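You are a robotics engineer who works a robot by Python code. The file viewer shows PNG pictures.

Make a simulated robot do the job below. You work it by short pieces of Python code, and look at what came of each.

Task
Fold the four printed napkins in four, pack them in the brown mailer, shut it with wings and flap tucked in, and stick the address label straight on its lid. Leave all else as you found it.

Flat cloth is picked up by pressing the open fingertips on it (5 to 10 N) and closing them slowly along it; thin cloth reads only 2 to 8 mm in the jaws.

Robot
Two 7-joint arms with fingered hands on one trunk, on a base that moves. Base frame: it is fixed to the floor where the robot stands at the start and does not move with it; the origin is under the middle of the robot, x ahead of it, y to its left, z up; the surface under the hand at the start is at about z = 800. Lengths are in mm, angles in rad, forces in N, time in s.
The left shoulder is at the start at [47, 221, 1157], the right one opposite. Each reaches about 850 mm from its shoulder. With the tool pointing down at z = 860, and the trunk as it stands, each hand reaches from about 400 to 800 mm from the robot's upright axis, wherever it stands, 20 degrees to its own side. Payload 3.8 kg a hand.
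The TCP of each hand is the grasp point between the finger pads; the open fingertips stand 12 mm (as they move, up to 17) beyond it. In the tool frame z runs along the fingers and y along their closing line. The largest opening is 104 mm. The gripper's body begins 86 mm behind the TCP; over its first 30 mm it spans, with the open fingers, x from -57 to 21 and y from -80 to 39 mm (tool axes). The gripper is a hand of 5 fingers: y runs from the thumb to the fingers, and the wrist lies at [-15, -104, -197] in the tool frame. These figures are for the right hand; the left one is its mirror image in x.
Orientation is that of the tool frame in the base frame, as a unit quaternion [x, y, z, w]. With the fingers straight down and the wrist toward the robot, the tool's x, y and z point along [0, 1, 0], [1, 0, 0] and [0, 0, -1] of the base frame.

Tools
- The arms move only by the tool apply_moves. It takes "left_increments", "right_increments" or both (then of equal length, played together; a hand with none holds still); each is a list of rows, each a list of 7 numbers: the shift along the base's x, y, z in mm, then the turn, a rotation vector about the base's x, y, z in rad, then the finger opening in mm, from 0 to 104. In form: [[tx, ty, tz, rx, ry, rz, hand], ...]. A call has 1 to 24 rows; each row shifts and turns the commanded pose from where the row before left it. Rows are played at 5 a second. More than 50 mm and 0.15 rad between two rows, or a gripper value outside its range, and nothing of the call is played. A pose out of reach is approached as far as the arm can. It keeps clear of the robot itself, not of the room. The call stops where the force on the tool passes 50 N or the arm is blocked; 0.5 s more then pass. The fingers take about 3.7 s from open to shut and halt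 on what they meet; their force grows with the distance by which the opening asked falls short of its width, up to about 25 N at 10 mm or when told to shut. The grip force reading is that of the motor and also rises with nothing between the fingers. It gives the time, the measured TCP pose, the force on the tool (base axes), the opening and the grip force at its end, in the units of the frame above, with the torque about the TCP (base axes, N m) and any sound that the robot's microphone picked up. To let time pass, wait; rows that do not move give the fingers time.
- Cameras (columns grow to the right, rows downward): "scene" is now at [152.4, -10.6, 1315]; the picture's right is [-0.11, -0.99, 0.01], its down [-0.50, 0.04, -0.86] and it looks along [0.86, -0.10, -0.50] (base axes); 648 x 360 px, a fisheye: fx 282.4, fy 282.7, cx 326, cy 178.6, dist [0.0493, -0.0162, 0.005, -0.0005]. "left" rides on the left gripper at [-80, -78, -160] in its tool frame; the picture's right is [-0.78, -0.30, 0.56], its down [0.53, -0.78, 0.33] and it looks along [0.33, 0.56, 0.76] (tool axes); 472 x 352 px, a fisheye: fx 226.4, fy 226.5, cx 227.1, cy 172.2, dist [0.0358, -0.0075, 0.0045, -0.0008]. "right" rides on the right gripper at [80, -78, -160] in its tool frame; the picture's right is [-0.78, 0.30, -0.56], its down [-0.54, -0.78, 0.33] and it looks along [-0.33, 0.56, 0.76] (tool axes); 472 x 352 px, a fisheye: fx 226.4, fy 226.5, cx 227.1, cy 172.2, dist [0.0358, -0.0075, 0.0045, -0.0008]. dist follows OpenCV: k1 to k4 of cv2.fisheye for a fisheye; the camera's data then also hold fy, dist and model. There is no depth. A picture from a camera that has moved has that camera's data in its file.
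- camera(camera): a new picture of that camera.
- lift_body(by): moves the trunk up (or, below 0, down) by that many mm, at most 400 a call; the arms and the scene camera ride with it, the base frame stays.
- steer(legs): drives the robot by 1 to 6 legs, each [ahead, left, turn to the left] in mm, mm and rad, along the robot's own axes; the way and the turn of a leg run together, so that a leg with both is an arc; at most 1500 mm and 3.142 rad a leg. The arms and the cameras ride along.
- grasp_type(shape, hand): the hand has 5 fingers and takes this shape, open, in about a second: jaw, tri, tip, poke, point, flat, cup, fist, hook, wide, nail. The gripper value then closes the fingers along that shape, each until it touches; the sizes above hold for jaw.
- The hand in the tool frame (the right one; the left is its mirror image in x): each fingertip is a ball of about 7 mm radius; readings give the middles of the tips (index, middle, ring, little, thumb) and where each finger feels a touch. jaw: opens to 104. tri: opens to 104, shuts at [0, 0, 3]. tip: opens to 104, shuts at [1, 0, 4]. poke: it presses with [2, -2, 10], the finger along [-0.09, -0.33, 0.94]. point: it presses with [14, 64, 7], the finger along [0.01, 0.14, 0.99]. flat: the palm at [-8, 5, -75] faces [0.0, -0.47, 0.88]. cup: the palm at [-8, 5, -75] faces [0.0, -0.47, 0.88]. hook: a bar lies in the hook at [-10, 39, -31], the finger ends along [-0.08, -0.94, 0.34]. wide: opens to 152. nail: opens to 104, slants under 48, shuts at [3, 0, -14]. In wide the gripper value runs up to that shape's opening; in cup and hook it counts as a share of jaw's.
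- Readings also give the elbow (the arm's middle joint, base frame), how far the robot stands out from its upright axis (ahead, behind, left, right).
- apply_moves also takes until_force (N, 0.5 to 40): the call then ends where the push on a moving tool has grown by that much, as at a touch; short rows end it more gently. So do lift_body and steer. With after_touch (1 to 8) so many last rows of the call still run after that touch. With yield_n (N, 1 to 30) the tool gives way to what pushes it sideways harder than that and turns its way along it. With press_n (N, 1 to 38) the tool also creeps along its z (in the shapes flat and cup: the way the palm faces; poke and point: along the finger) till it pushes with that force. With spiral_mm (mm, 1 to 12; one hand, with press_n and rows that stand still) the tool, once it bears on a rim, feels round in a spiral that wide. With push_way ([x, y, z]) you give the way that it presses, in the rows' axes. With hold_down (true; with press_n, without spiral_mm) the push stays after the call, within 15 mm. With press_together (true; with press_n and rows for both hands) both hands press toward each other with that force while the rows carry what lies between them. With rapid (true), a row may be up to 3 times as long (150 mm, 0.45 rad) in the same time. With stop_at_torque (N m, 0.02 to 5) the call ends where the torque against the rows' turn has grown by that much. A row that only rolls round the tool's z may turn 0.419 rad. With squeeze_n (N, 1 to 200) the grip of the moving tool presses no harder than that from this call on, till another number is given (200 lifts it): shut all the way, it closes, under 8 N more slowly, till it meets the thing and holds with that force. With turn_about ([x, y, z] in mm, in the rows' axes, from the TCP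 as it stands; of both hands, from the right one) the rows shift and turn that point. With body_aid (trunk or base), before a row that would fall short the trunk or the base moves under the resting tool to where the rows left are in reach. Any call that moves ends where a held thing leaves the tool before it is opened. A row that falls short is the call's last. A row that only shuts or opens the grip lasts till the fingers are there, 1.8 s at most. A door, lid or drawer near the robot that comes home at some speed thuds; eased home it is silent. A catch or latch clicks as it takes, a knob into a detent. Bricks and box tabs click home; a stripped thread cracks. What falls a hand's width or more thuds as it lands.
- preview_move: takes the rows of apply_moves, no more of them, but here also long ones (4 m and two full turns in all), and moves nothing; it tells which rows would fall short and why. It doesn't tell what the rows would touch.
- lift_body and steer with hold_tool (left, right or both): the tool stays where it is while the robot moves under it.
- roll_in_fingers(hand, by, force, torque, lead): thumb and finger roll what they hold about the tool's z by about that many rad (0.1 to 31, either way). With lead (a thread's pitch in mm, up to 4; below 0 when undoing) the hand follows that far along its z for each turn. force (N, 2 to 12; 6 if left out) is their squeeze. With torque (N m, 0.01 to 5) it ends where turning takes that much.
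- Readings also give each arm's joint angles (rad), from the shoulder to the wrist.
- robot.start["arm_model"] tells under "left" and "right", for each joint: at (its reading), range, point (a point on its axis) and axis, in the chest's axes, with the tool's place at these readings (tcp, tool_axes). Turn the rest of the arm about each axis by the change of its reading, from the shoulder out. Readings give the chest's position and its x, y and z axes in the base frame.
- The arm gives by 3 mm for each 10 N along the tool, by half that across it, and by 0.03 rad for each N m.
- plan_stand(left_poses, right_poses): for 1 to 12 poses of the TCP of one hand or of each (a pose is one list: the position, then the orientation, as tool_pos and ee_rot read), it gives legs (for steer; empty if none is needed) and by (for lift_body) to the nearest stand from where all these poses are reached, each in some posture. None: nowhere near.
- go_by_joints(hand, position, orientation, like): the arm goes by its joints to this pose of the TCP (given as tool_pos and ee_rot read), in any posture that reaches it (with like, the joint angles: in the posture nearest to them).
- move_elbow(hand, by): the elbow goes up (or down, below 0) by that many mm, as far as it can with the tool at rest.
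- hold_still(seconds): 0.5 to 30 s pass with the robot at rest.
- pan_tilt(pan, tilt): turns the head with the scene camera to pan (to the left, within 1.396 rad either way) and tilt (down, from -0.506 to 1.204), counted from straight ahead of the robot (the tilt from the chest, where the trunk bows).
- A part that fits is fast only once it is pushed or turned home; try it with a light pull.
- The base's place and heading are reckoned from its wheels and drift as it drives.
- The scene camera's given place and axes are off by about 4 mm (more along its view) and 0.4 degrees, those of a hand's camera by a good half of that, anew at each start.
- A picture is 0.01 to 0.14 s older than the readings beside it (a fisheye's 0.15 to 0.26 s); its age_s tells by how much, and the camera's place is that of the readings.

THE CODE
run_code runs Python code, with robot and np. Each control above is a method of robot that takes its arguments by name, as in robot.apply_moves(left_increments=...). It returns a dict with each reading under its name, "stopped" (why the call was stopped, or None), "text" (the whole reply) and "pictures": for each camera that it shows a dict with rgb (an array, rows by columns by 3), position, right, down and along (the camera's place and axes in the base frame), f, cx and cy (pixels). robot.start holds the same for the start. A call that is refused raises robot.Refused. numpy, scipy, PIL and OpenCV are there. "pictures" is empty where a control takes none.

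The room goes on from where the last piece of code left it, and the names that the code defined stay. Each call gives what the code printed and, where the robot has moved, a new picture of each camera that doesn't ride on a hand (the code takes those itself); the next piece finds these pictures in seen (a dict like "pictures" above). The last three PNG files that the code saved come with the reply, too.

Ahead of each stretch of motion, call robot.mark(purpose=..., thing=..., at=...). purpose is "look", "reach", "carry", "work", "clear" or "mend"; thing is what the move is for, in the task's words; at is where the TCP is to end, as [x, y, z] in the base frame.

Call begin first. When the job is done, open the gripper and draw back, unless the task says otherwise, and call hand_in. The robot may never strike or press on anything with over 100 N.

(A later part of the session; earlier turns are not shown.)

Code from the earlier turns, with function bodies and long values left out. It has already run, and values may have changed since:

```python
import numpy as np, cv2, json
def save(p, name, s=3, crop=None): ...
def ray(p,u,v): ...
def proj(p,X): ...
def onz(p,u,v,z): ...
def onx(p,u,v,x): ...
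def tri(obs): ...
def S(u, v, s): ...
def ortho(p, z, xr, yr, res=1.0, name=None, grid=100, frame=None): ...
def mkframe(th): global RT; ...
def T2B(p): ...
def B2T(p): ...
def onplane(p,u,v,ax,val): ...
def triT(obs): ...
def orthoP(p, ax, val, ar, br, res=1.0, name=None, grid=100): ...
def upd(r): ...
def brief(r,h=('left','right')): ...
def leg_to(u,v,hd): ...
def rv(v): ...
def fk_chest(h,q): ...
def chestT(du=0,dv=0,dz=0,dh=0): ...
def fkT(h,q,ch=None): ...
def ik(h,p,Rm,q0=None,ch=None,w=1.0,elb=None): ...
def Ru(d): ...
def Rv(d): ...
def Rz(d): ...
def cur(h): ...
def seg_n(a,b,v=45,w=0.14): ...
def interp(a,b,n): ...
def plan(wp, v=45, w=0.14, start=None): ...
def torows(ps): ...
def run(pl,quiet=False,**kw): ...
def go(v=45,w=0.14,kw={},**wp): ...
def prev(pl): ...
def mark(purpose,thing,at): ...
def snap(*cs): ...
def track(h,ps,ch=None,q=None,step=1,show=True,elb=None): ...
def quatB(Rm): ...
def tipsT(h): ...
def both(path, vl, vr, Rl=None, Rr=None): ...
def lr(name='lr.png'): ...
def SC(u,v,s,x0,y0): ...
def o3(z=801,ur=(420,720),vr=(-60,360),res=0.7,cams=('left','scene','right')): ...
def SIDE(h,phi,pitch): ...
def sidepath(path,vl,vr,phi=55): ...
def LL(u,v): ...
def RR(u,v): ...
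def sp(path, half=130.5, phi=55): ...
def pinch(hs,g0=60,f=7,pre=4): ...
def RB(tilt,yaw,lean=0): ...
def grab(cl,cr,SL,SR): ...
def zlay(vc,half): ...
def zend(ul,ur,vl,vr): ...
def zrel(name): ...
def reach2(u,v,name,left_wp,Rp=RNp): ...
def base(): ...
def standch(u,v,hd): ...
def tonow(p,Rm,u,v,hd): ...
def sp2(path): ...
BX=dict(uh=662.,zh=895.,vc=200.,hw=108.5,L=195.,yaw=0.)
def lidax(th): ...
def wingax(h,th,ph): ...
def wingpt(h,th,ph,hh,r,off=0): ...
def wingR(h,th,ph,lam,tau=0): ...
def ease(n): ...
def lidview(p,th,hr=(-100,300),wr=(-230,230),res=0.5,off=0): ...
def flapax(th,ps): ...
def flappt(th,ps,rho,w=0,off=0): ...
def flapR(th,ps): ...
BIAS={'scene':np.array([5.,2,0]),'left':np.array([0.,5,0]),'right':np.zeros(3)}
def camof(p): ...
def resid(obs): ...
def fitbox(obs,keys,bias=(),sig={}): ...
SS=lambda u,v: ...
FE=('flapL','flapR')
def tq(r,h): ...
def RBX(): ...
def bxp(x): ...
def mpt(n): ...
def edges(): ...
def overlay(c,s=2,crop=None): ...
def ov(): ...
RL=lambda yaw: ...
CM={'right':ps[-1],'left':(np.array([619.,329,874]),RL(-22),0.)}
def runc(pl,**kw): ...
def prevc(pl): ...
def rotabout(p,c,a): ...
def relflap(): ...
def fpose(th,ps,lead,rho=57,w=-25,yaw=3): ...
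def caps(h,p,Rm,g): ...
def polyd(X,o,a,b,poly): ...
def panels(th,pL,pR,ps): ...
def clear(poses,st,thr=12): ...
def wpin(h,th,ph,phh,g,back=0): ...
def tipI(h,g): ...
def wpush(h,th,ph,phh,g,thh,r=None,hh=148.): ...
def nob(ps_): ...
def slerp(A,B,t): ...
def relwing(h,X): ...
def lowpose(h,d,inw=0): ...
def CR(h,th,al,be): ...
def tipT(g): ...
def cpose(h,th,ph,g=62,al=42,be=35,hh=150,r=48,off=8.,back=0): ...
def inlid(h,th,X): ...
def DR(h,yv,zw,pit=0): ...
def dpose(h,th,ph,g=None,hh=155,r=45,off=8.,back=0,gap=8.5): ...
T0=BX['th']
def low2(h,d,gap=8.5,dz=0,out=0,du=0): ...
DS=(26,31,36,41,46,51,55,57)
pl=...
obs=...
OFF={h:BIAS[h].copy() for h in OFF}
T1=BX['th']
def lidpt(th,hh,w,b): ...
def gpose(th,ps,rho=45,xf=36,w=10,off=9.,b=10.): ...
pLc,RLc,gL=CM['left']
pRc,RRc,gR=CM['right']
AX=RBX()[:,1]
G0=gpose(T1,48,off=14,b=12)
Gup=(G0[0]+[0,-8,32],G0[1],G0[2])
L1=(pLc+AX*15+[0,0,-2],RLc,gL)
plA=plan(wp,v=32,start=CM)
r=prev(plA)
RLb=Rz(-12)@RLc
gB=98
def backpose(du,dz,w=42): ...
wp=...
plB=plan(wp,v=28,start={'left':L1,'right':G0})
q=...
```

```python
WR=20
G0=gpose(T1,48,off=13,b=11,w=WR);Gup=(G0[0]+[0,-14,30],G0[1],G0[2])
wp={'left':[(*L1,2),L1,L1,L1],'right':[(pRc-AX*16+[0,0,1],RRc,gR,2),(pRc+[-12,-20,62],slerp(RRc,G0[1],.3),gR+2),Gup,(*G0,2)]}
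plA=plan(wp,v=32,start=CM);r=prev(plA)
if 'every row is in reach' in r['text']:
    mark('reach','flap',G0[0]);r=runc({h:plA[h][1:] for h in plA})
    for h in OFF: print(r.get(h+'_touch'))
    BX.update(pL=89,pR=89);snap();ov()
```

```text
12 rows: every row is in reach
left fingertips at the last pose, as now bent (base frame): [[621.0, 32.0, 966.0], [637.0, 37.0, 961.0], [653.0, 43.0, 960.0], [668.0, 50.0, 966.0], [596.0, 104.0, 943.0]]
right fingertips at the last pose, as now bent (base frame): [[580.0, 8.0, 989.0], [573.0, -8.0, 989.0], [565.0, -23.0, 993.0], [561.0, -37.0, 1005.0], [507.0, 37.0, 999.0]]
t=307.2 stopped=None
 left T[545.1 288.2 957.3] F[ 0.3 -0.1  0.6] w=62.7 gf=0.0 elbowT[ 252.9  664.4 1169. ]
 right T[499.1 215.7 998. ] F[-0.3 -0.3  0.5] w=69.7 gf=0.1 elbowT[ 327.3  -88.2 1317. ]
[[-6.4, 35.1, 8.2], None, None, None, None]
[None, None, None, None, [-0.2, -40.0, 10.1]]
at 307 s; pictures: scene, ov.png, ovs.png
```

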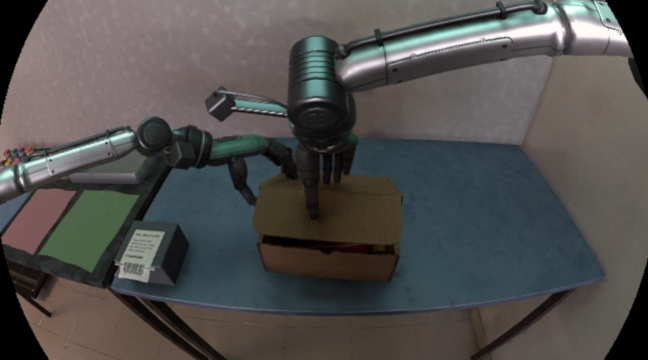

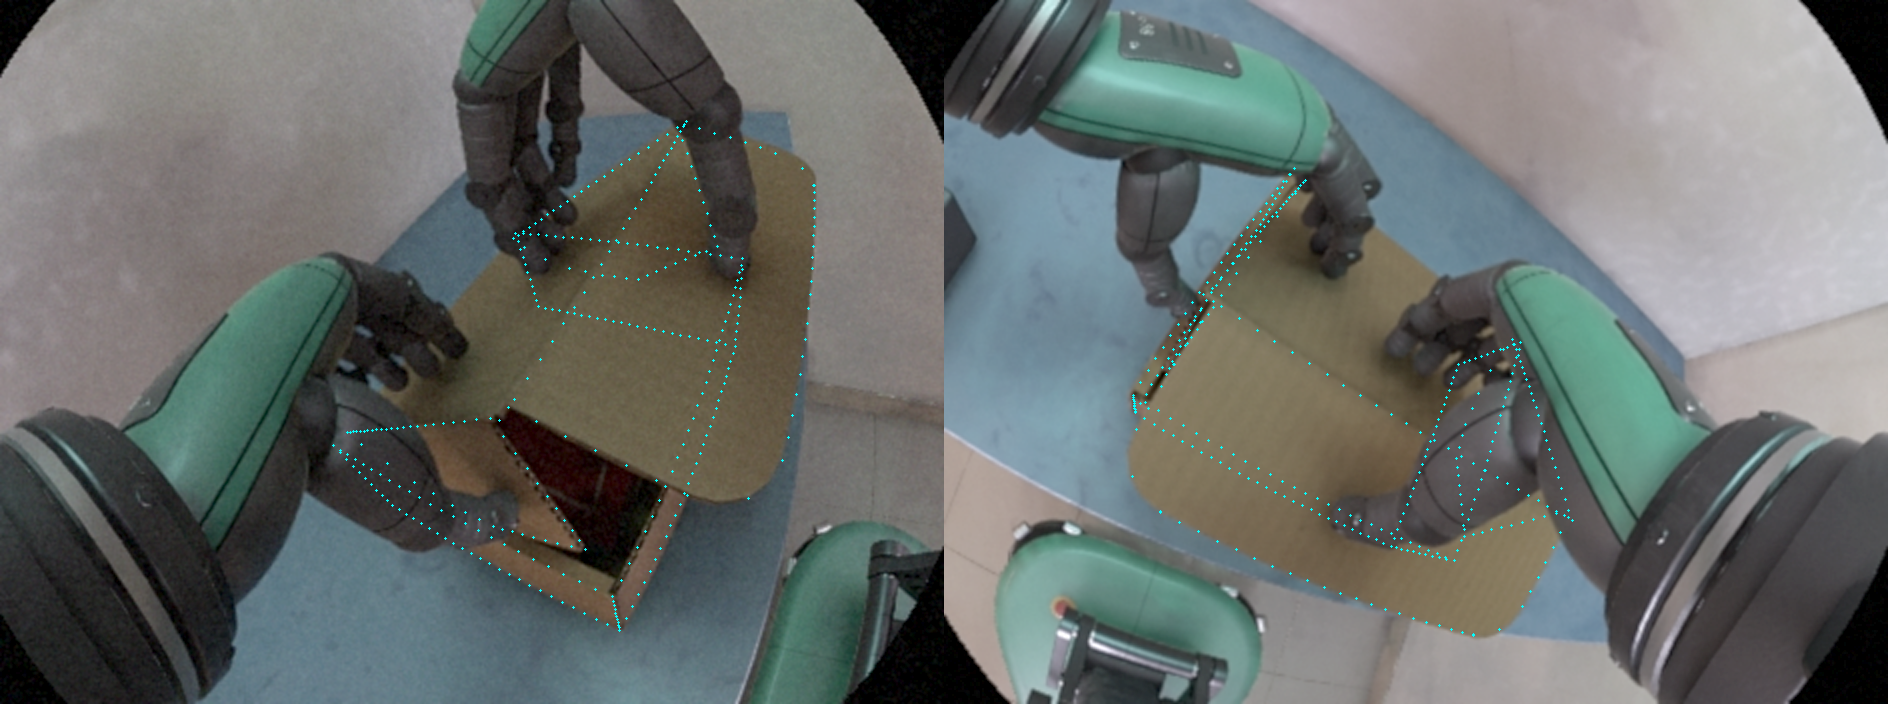

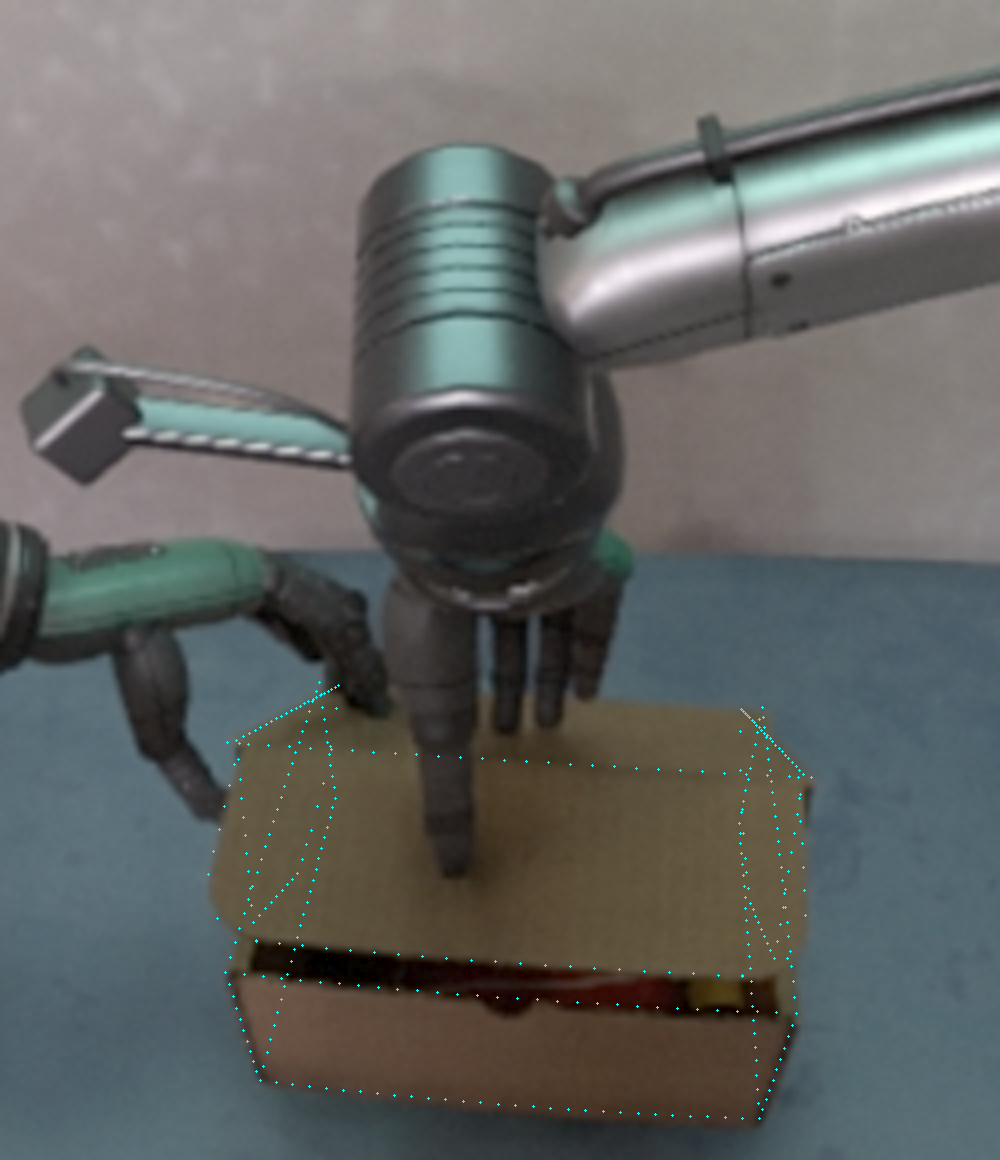

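```python
WB=54
wp={'left':[(L1[0]+[22,5,9],slerp(RLc,RLb,.3),74,2),(*backpose(-25,44,WB+4)[:2],90),backpose(14,14,WB+2),backpose(7,-22,WB),backpose(1,-22,WB)]}
plB=plan(wp,v=28,start=CM)
for i in range(len(plB['left'])): print(i,clear(nob({'left':plB['left'][i]}),(T1,90,90,48),8))
r=prev(plB)
if 'every row is in reach' in r['text']:
    mark('reach','mailer',plB['left'][-1][0]);r=runc({'left':plB['left'][1:]});brief(r,['right'])
    for h in OFF: print(r.get(h+'_touch'))
    snap();ov()
```

```text
0 l-lid:ind -4,mid -2,rin 3 | l-wingL:thu 3
1 l-lid:ind 7
2 
3 
4 
5 
6 
7 
8 
9 
10 l-lid:ind 8 | l-back:ind 3
10 rows: every row is in reach
left fingertips at the last pose, as now bent (base frame): [[710.0, -15.0, 871.0], [726.0, -13.0, 866.0], [744.0, -11.0, 864.0], [760.0, -7.0, 871.0], [702.0, 60.0, 848.0]]
t=309.6 stopped=None
 left T[653.2 280.  861.8] F[ 1.3  0.8 -0.2] w=94.1 gf=0.1 elbowT[ 337.1  563.9 1083. ]
t=309.6 stopped=None
 right T[499.2 215.5 997.9] F[-0.3 -0.2  0.4] w=67.6 gf=0.0 elbowT[ 327.6  -89.  1316.9]
[[-12.6, 45.0, -14.3], None, None, None, None]
[None, None, None, None, [0.5, -40.2, 9.0]]
at 310 s; pictures: scene, ov.png, ovs.png
```

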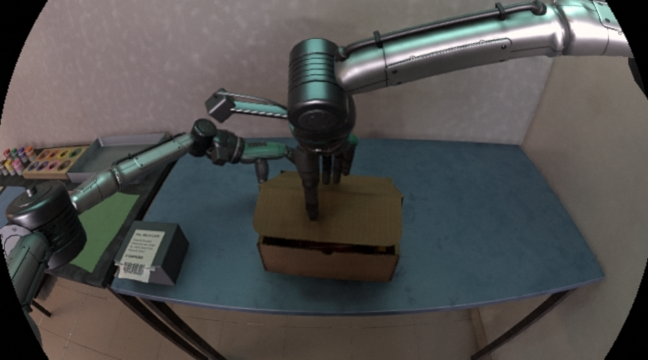

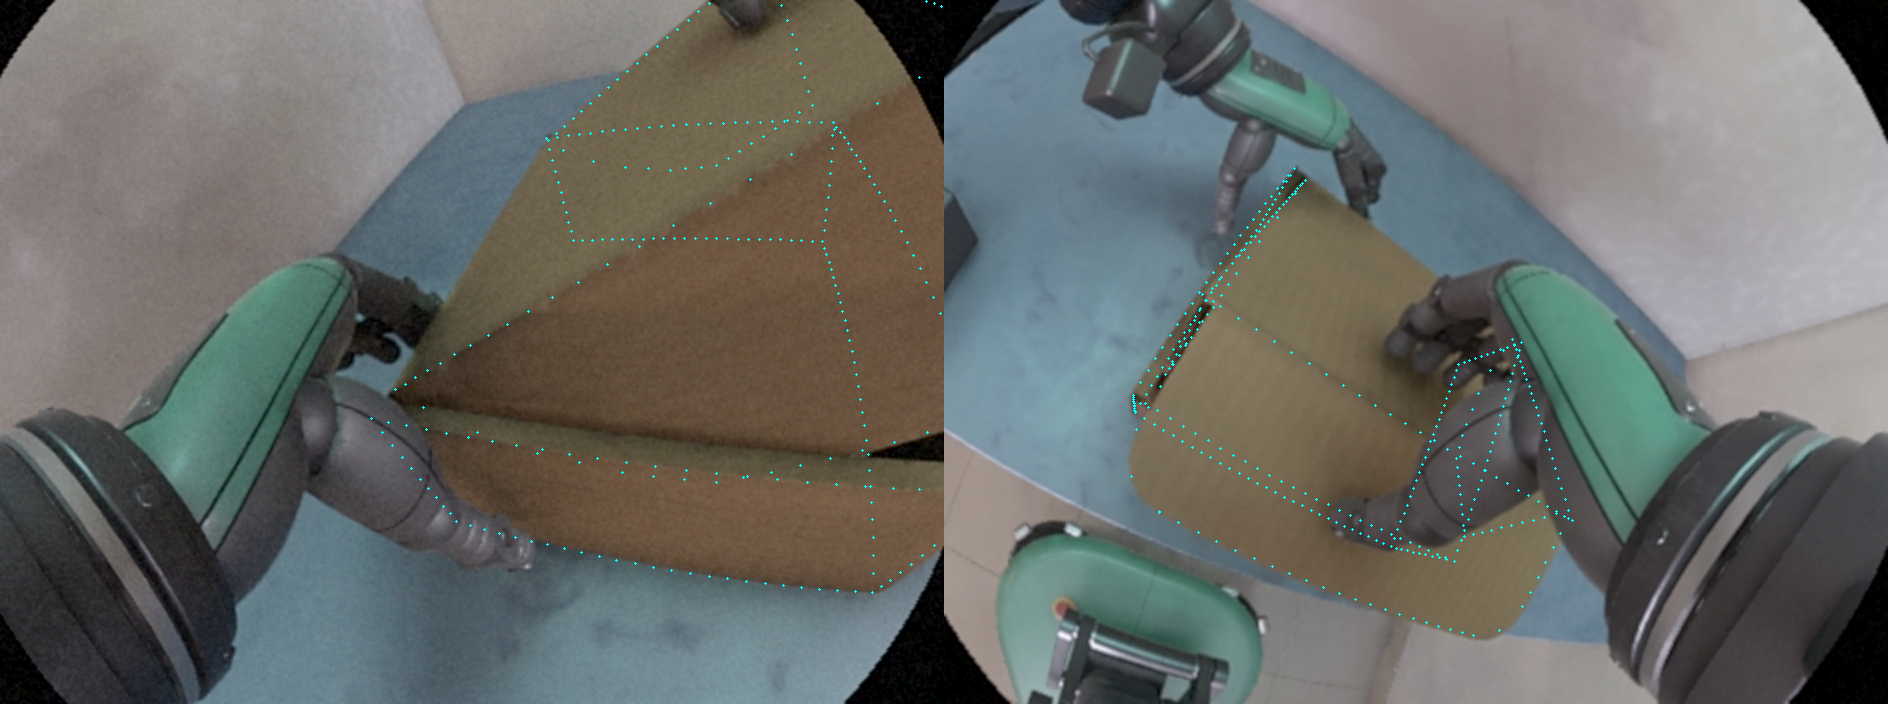

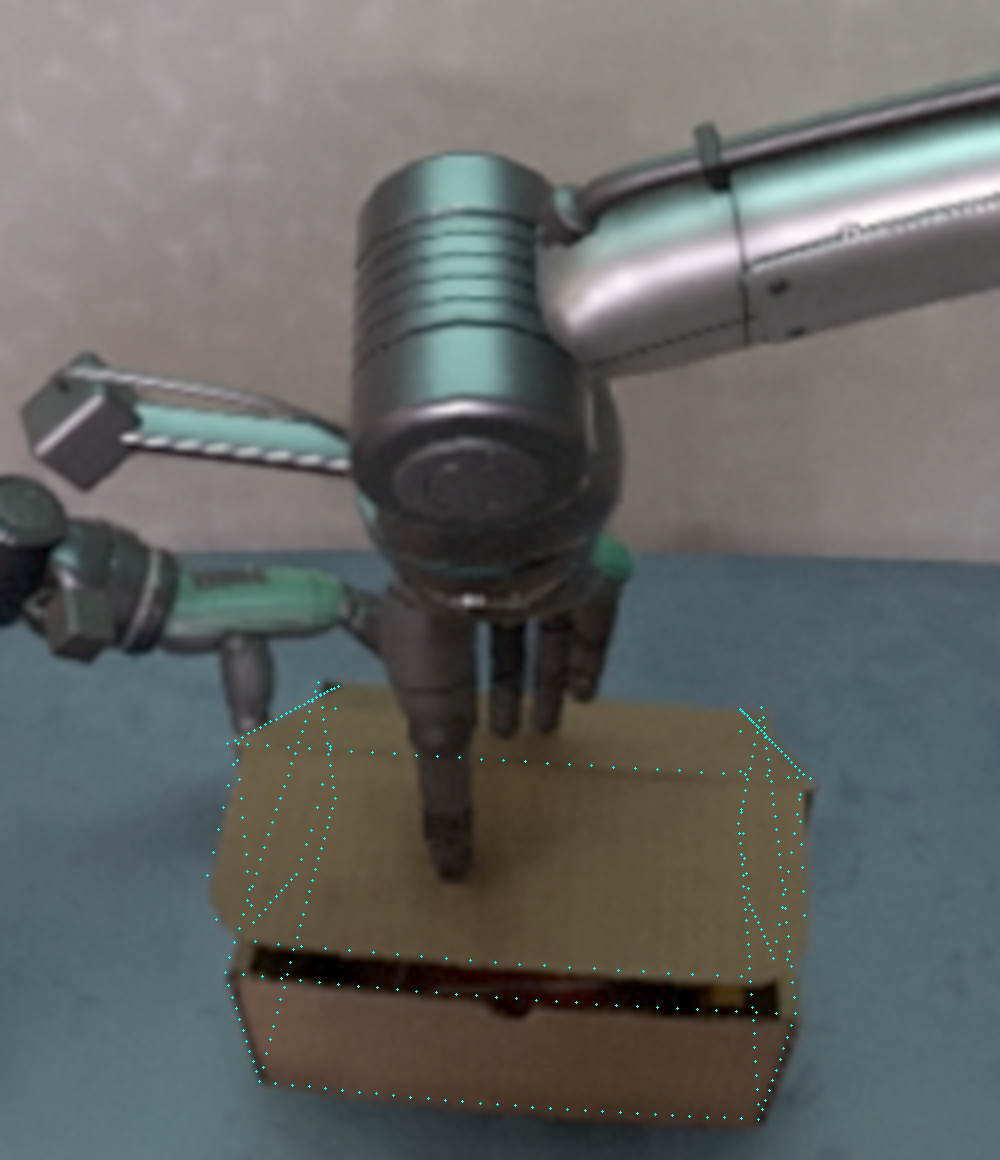

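```python
BX.update(uh=BX['uh']-1);OFF['right']=np.array([-1.,-1,1.5])
pl={'right':[gpose(t,a,w=WR,b=bb) for t,a,bb in ((32.6,57,10.5),(32.5,66,10),(32.3,76,9.5),(32,86,9),(31.5,95,9),(31,103,9),(30.5,110,9))]}
print([(p[0],round(p[2])) for p in pl['right']]);r=prevc(pl)
if 'every row is in reach' in r['text']:
    mark('work','flap',gpose(19,108,w=WR)[0]);r=runc(pl,squeeze_n=20);brief(r,['left'])
    for h in OFF: print(r.get(h+'_touch'))
    print(r['right_fingertips'])
    BX.update(th=30.5,ps=107);snap();ov()
```

```text
[(array([498.4, 215.3, 993.1]), 67), (array([498.9, 215.3, 989.2]), 64), (array([500. , 215.2, 984.8]), 61), (array([501.5, 215. , 980.5]), 58), (array([503.1, 214.9, 976.6]), 54), (array([504.8, 214.7, 973.3]), 51), (array([506.4, 214.6, 970.6]), 48)]
7 rows: every row is in reach
right fingertips at the last pose, as now bent (base frame): [[585.0, 5.0, 990.0], [579.0, -11.0, 990.0], [569.0, -25.0, 994.0], [557.0, -36.0, 1006.0], [518.0, 32.0, 945.0]]
t=311.5 stopped=None
 right T[504.  215.1 971.7] F[-5.  -0.6  1.9] w=47.3 gf=0.0 elbowT[ 359.2  -45.9 1272.7]
t=311.5 stopped=None
 left T[653.9 279.9 862.7] F[4.2 0.  1. ] w=94.1 gf=0.1 elbowT[ 337.1  563.9 1083. ]
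[[-10.8, 43.4, -14.0], None, None, None, None]
[None, None, None, None, [-1.0, -25.5, 6.2]]
[[5.7, 28.1, 3.8], [-11.0, 33.2, 4.5], [-28.4, 28.8, 0.1], [-41.7, 31.5, -12.3], [-1.1, -30.1, 3.5]]
at 311 s; pictures: scene, ov.png, ovs.png
```

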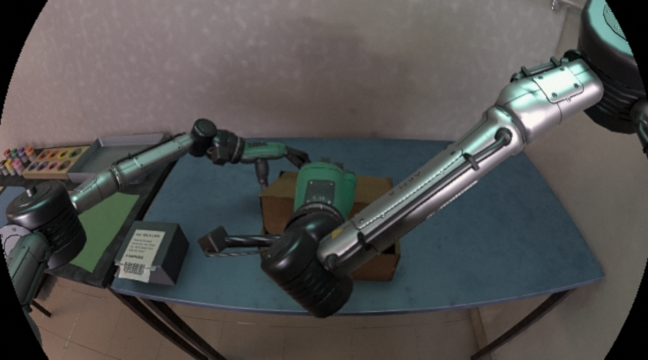

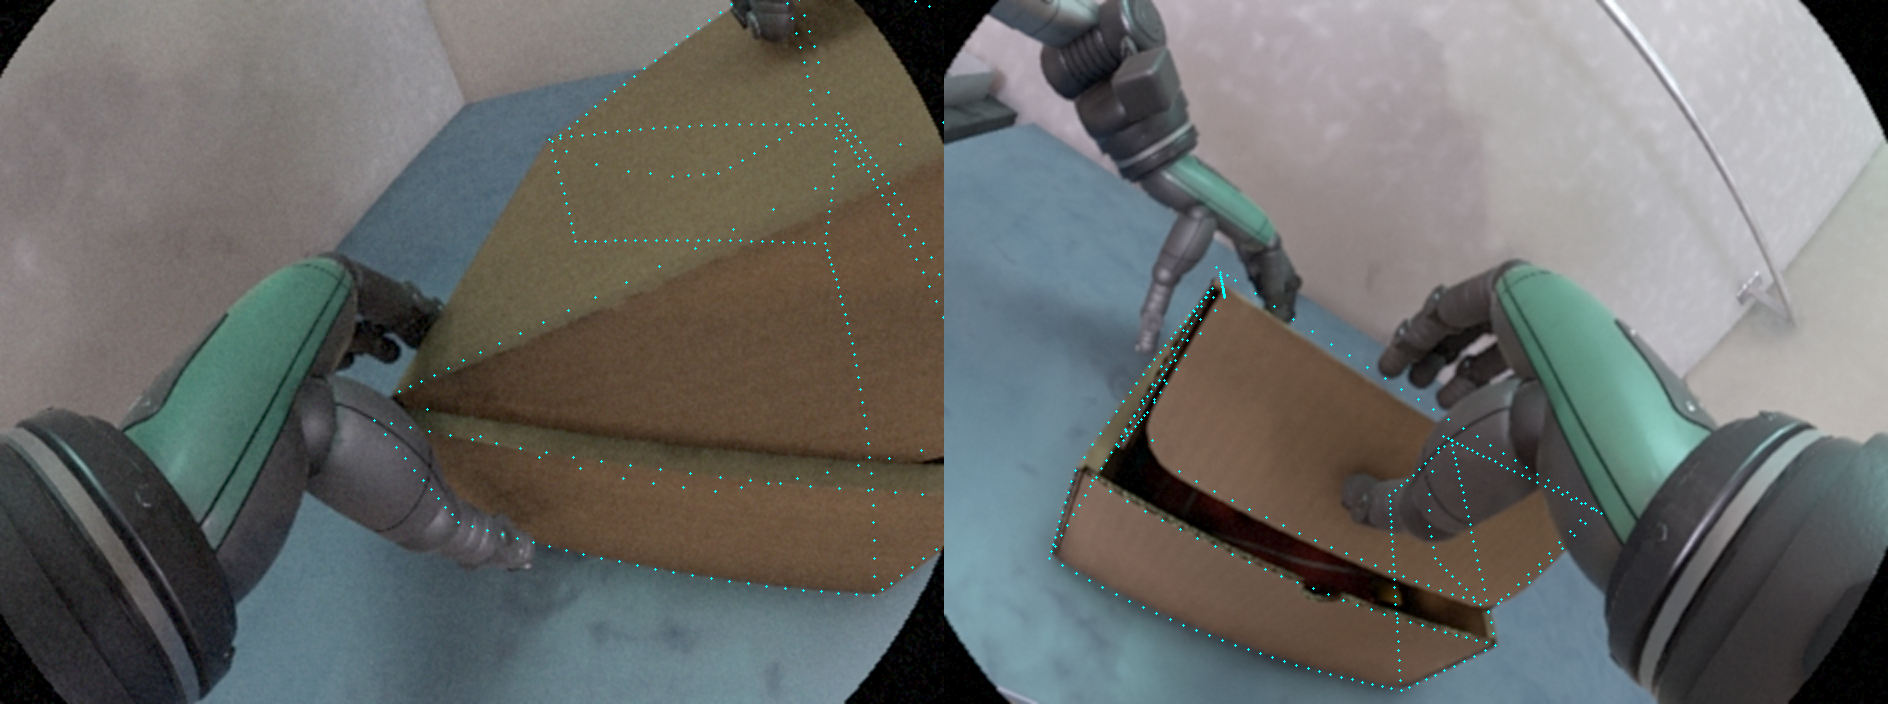

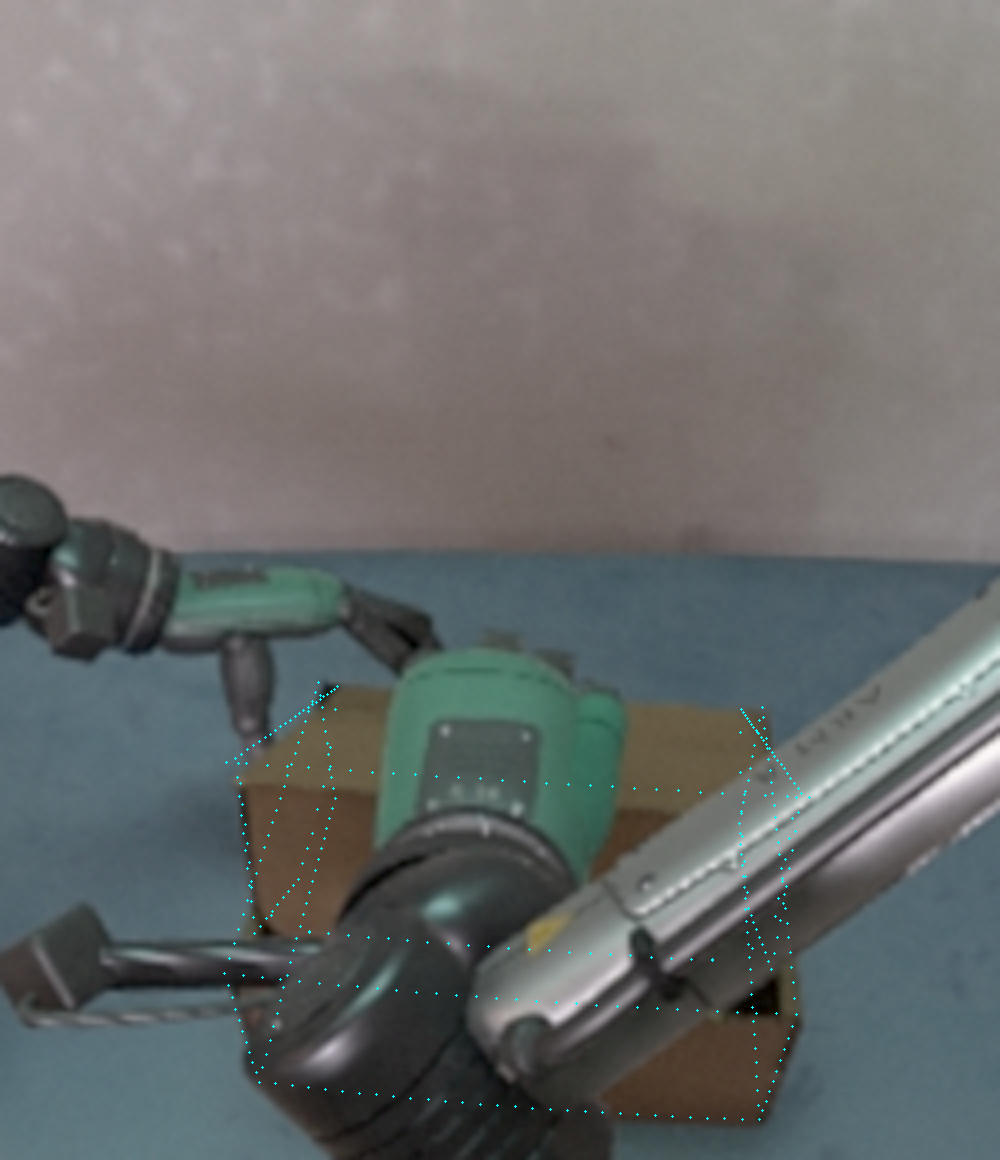

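```python
CRZ=('lidL','lidR')
obs=[('lidL',RR(1216,283)),(CRZ,RR(1300,335)),(CRZ,RR(1420,411)),(FE,RR(1190,482)),(FE,RR(1330,554)),(FE,RR(1470,605)),('FrimL',RR(1078,468)),('FrimR',RR(1498,645)),('FbotL',RR(1052,555)),('FbotR',RR(1403,688)),
('lidL',SS(235,779)),(CRZ,SS(340,791)),(CRZ,SS(660,810)),('FbotR',SS(760,1121)),('BrimL',SS(322,683)),('BrimR',SS(770,712))]
fitbox(obs,['uh','vc','yaw','th','ps'],('right',),sig=dict(uh=1.5,vc=1.5,yaw=.5))
a=np.radians(BX['ps']);print('tip radius',np.hypot(BX['L']+81*np.cos(a),81*np.sin(a)),'tip',RBX().T@(flappt(BX['th'],BX['ps'],81)-bxp([0,0,0])))
h='right';print('thumb',inlid(h,BX['th'],tipsT(h)[4]-BIAS[h]),[inlid(h,BX['th'],x-BIAS[h]) for x in tipsT(h)[:3]])
ov()
```

```text
{'uh': 666.3, 'vc': 179.1, 'yaw': -5.2, 'th': 28.6, 'ps': 107.0} {'right': array([ 0.9, -0.5,  1.5])}
res [1.7 0.9 1.  0.8 0.8 0.  1.  1.3 0.5 1.  1.9 1.4 0.6 1.3 0.1 2.5]
tip radius 190.53769066312745 tip [-189.9   -0.    15.3]
thumb [194.3 -39.  131.8] [array([166.2,  12. , 138.6]), array([163.1,  16.1, 121.9]), array([169. ,  14.3, 104.5])]
at 311 s; pictures: ov.png, ovs.png
```

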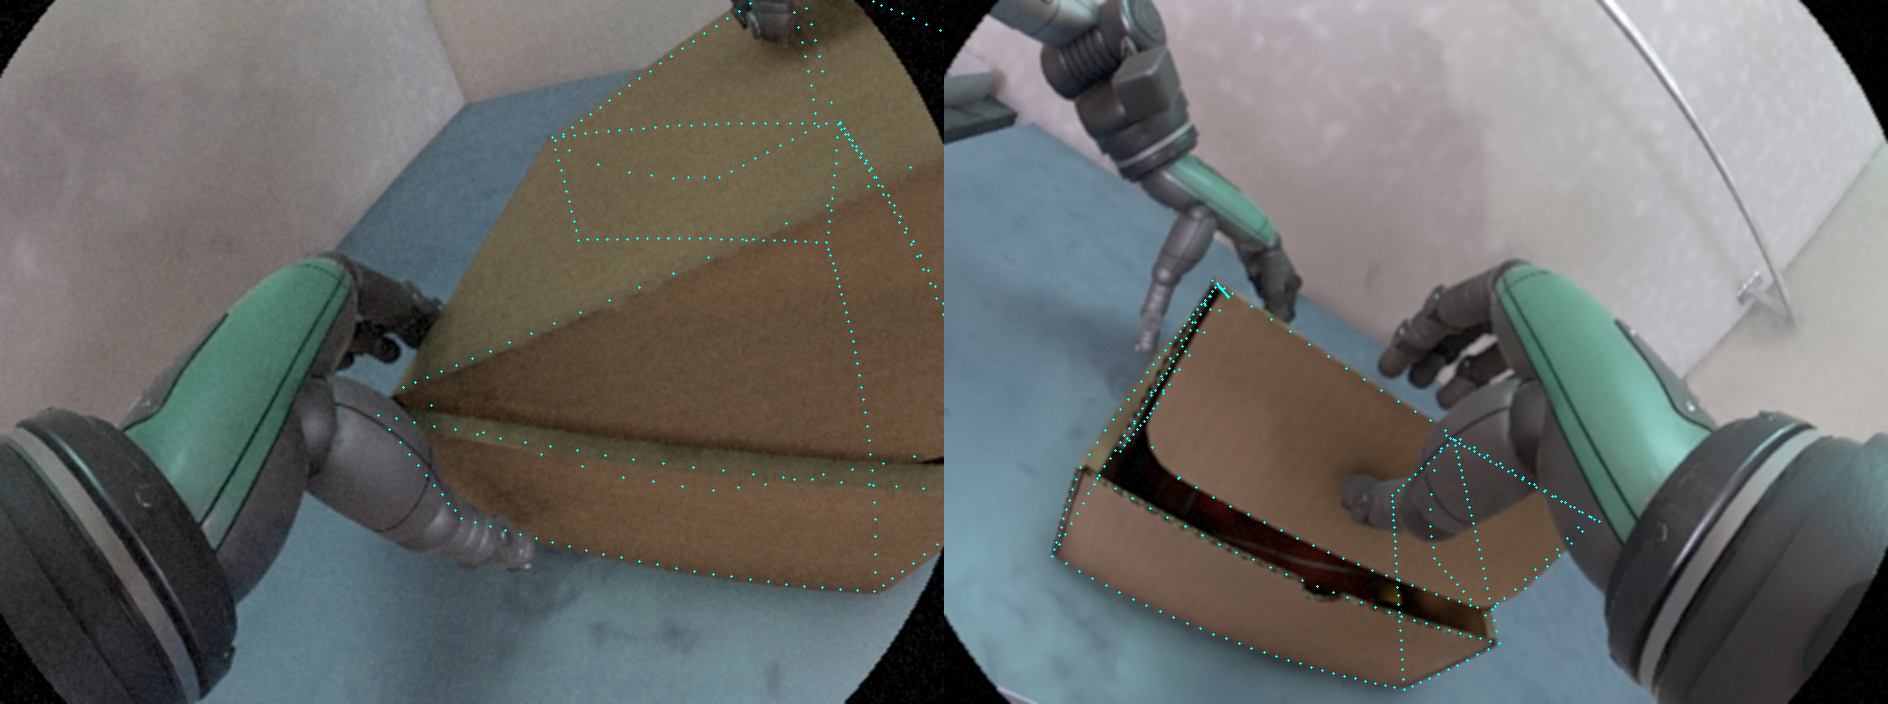

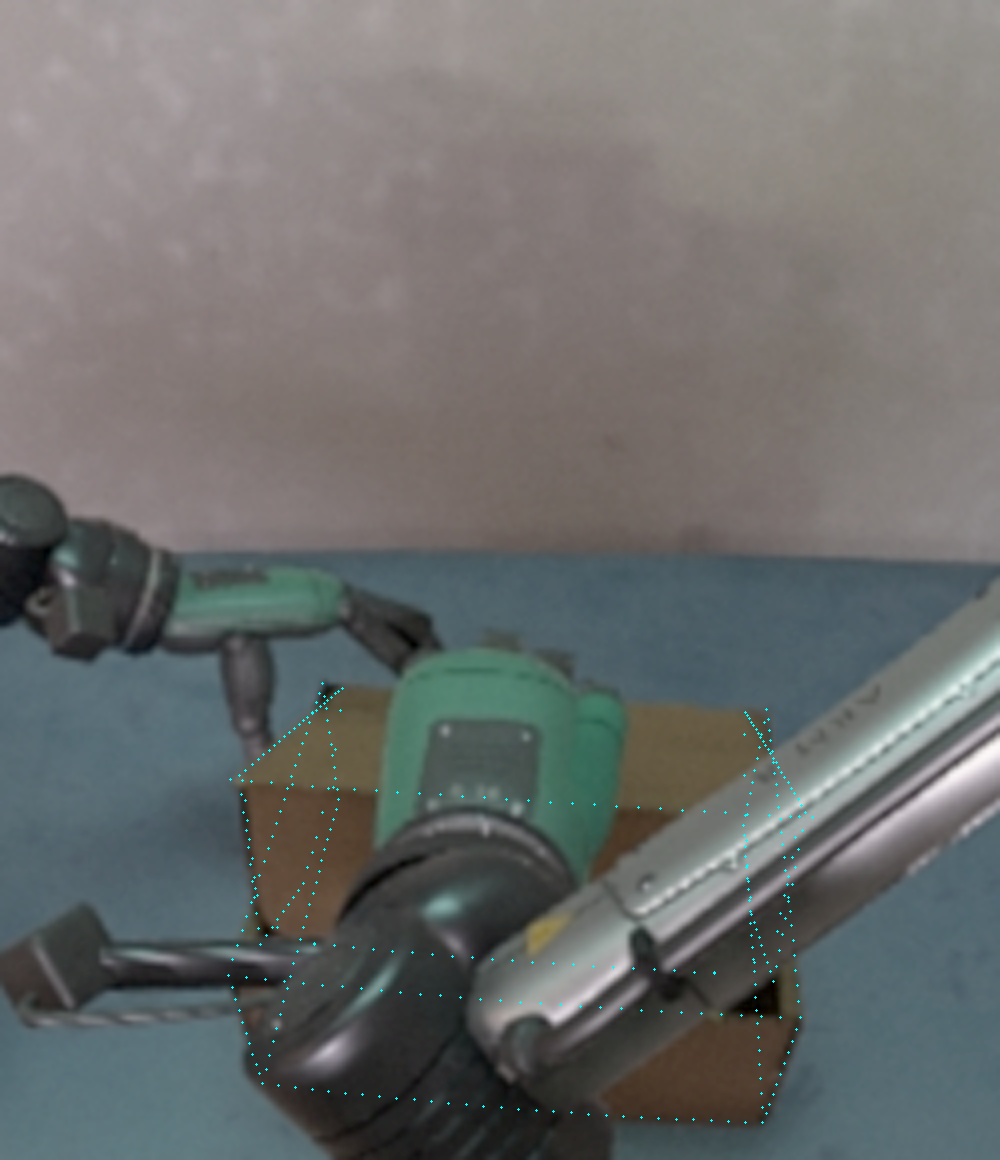

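```python
C0=dict(CM);H0=bxp([0,0,0])+BIAS['right'];AX=RBX()[:,1];T2=BX['th']
def rig(d):
    p,Rm,g=C0['right'];Q=rv(-AX*np.radians(d));return (H0+Q@(p-H0),rv(-AX*np.radians(d*0.6))@Rm+0,g)
def rig2(d):
    p,Rm,g=C0['right'];Q=rv(-AX*np.radians(d));X=H0+Q@(p+Rm@tipT(g)-H0);R2_=rv(-AX*np.radians(d*0.8))@Rm;return (X-R2_@tipT(g),R2_,g)
pl={'right':[rig2(d) for d in (1.5,4,6.5,9,11.5)]};r=prevc(pl)
if 'every row is in reach' in r['text']:
    r=runc(pl);brief(r,['left'])
    for h in OFF: print(r.get(h+'_touch'))
    print([l for l in r['text'].split('\n') if 'sound' in l or 'hear' in l],np.round(r['right_joint angles'],2))
    BX.update(th=T2-11.5);snap();ov()
```

```text
5 rows: every row is in reach
right fingertips at the last pose, as now bent (base frame): [[564.0, 16.0, 952.0], [559.0, -1.0, 955.0], [547.0, -14.0, 955.0], [535.0, -24.0, 965.0], [522.0, 29.0, 914.0]]
t=313.0 stopped=None
 right T[493.4 216.4 937. ] F[-4.5 -0.9  2.3] w=47.3 gf=0.0 elbowT[ 377.4  -18.  1223. ]
t=313.0 stopped=None
 left T[653.5 280.7 861.6] F[3.4 2.  0.1] w=94.6 gf=0.0 elbowT[ 337.1  564.2 1082.1]
[[-11.3, 47.2, -13.7], None, None, None, None]
[None, None, None, None, [0.3, -26.0, 6.0]]
[] [ 2.   0.1 -2.2  2.2  0.4 -1.9  2.4]
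at 313 s; pictures: scene, ov.png, ovs.png
```

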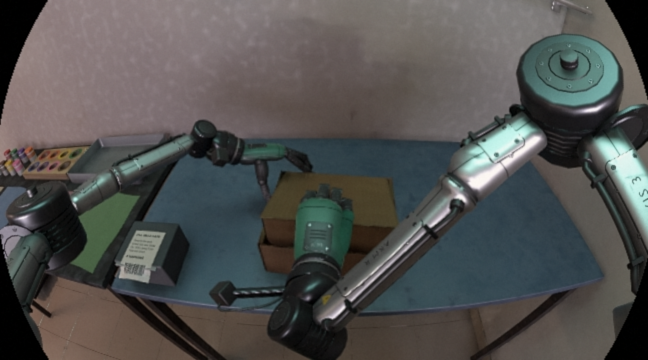

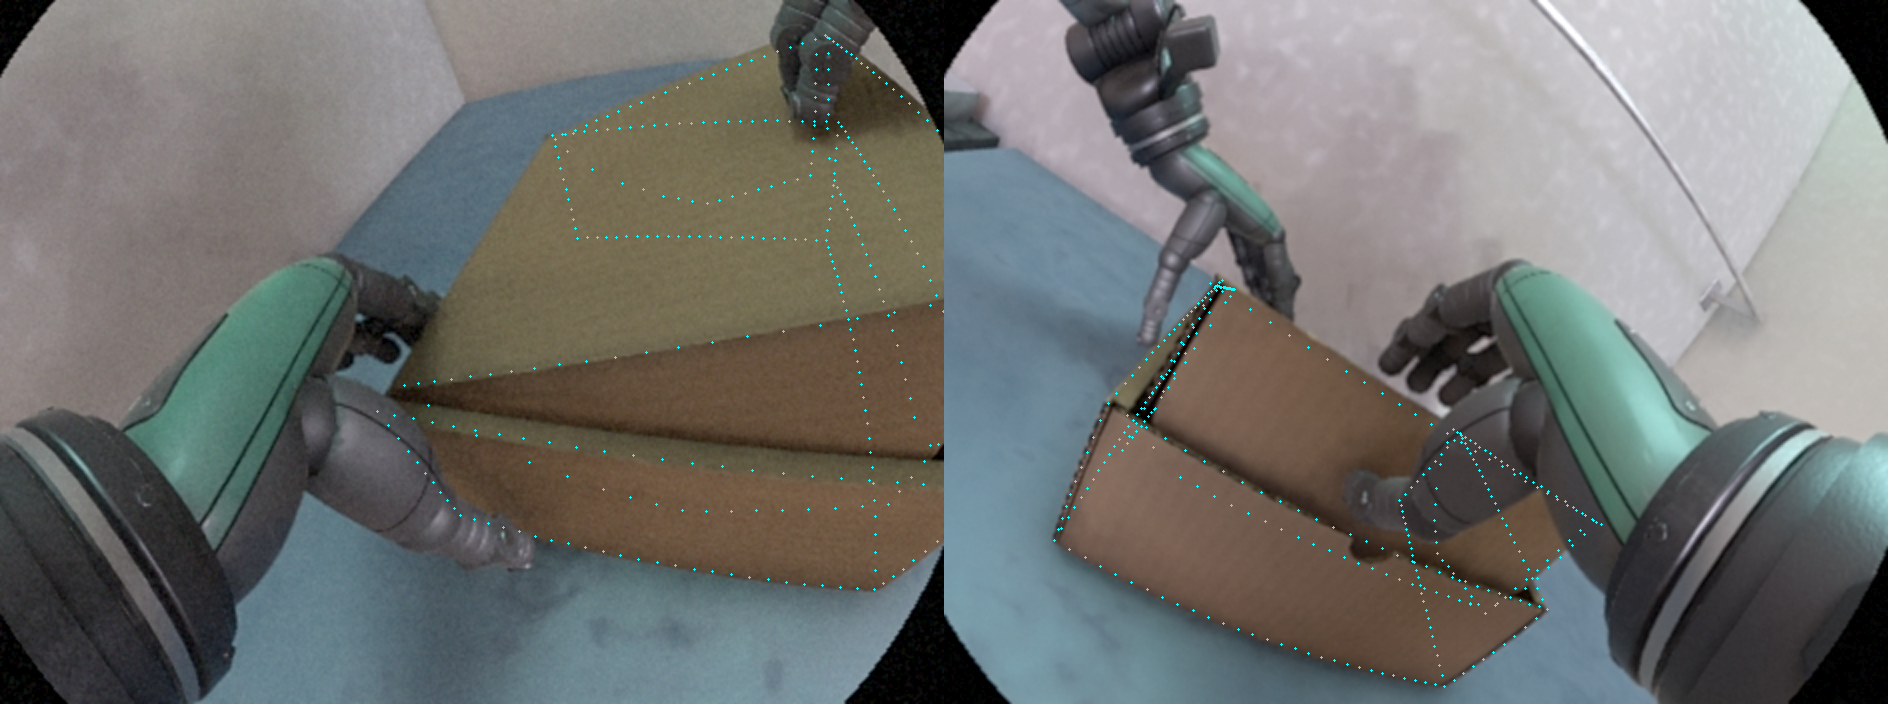

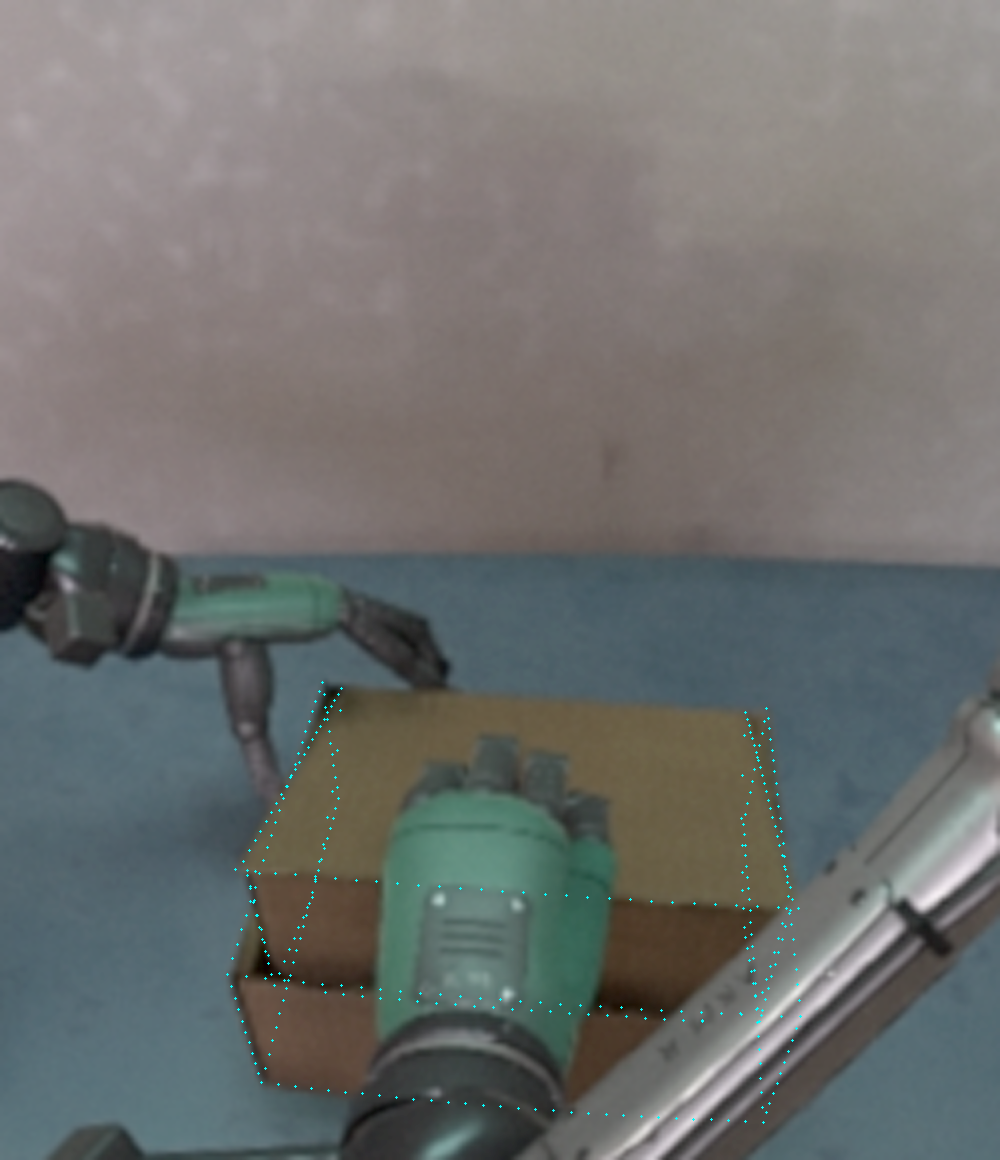

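```python
OFF['right']=BIAS['right'].copy();Rc=CM['right'][1];T3=BX['th']
def ppose(t,pb,g,b=10.,hh=168,w=WR+6):
    Rm=rv(AX*np.radians(pb))@Rc;return (lidpt(t,hh,w,b)-Rm@tipI('right',g)+OFF['right'],Rm,float(g))
print(CM['right'][0],ppose(T3,0,48,12,166)[0])
pl={'right':[ppose(17,5,53,11.5,167),ppose(16.5,11,59,10.5),ppose(14.5,17,64),ppose(11.5,22,68),ppose(8,26,70),ppose(5,28,70)]}
for p,t in zip(pl['right'],(17,16.5,14.5,11.5,8,5)): print(p[0],clear(nob({'right':p}),(t,90,90,90+t*.7),8))
r=prevc(pl)
if 'every row is in reach' in r['text']:
    mark('work','lid',ppose(0,28,70)[0]);r=runc(pl);print(r.get('right_touch'))
    r=runc({'right':[ppose(t,28,70) for t in (3.5,2,0.5,-1,-2.5,-4)]},until_force=7);print(r.get('right_touch'),[l for l in r['text'].split('\n') if 'sound' in l or 'hear' in l])
    BX.update(th=0,ps=90);snap();ov();print([inlid('right',0,x-BIAS['right']) for x in tipsT('right')[:3]])
```

```text
[495.3 215.6 935.6] [489.3 215.3 936.5]
[484.7 215.7 936.9] r-lid:ind 4,mid 4,rin 7
[478.8 216.2 936.3] r-lid:ind 3,mid 3,rin 6
[473.1 216.7 932.8] r-lid:ind 2,mid 2,rin 6
[467.8 217.2 926.9] r-lid:ind 2,mid 2,rin 6
[463.9 217.6 919.3] r-lid:ind 2,mid 2,rin 6
[462.2 217.7 912.1] r-lid:ind 2,mid 2,rin 6
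6 rows: every row is in reach
right fingertips at the last pose, as now bent (base frame): [[540.0, 26.0, 916.0], [533.0, 11.0, 916.0], [524.0, -4.0, 920.0], [517.0, -16.0, 932.0], [484.0, 48.0, 903.0]]
t=314.7 stopped=None
 right T[462.6 217.9 913.1] F[0.2 0.7 2.6] w=72.8 gf=0.1 elbowT[ 374.2  -76.3 1218.9]
[None, [-11.3, 45.2, 12.0], None, None, None]
t=316.9 stopped=stopped in row 6 (right hand): the force on the tool changed by as much as was asked; the commanded pose now lies on the row's line, as far along as the tool got
 right T[461.  218.  890.5] F[ 0.5 -0.5  3.8] w=71.0 gf=0.0 elbowT[ 377.9  -66.4 1208. ]
[None, [-10.1, 41.3, 12.1], None, None, None] []
[array([167.1,   3.4, 137.2]), array([168.4,   3.2, 121. ]), array([168.2,   6.8, 103.7])]
at 317 s; pictures: scene, ov.png, ovs.png
```

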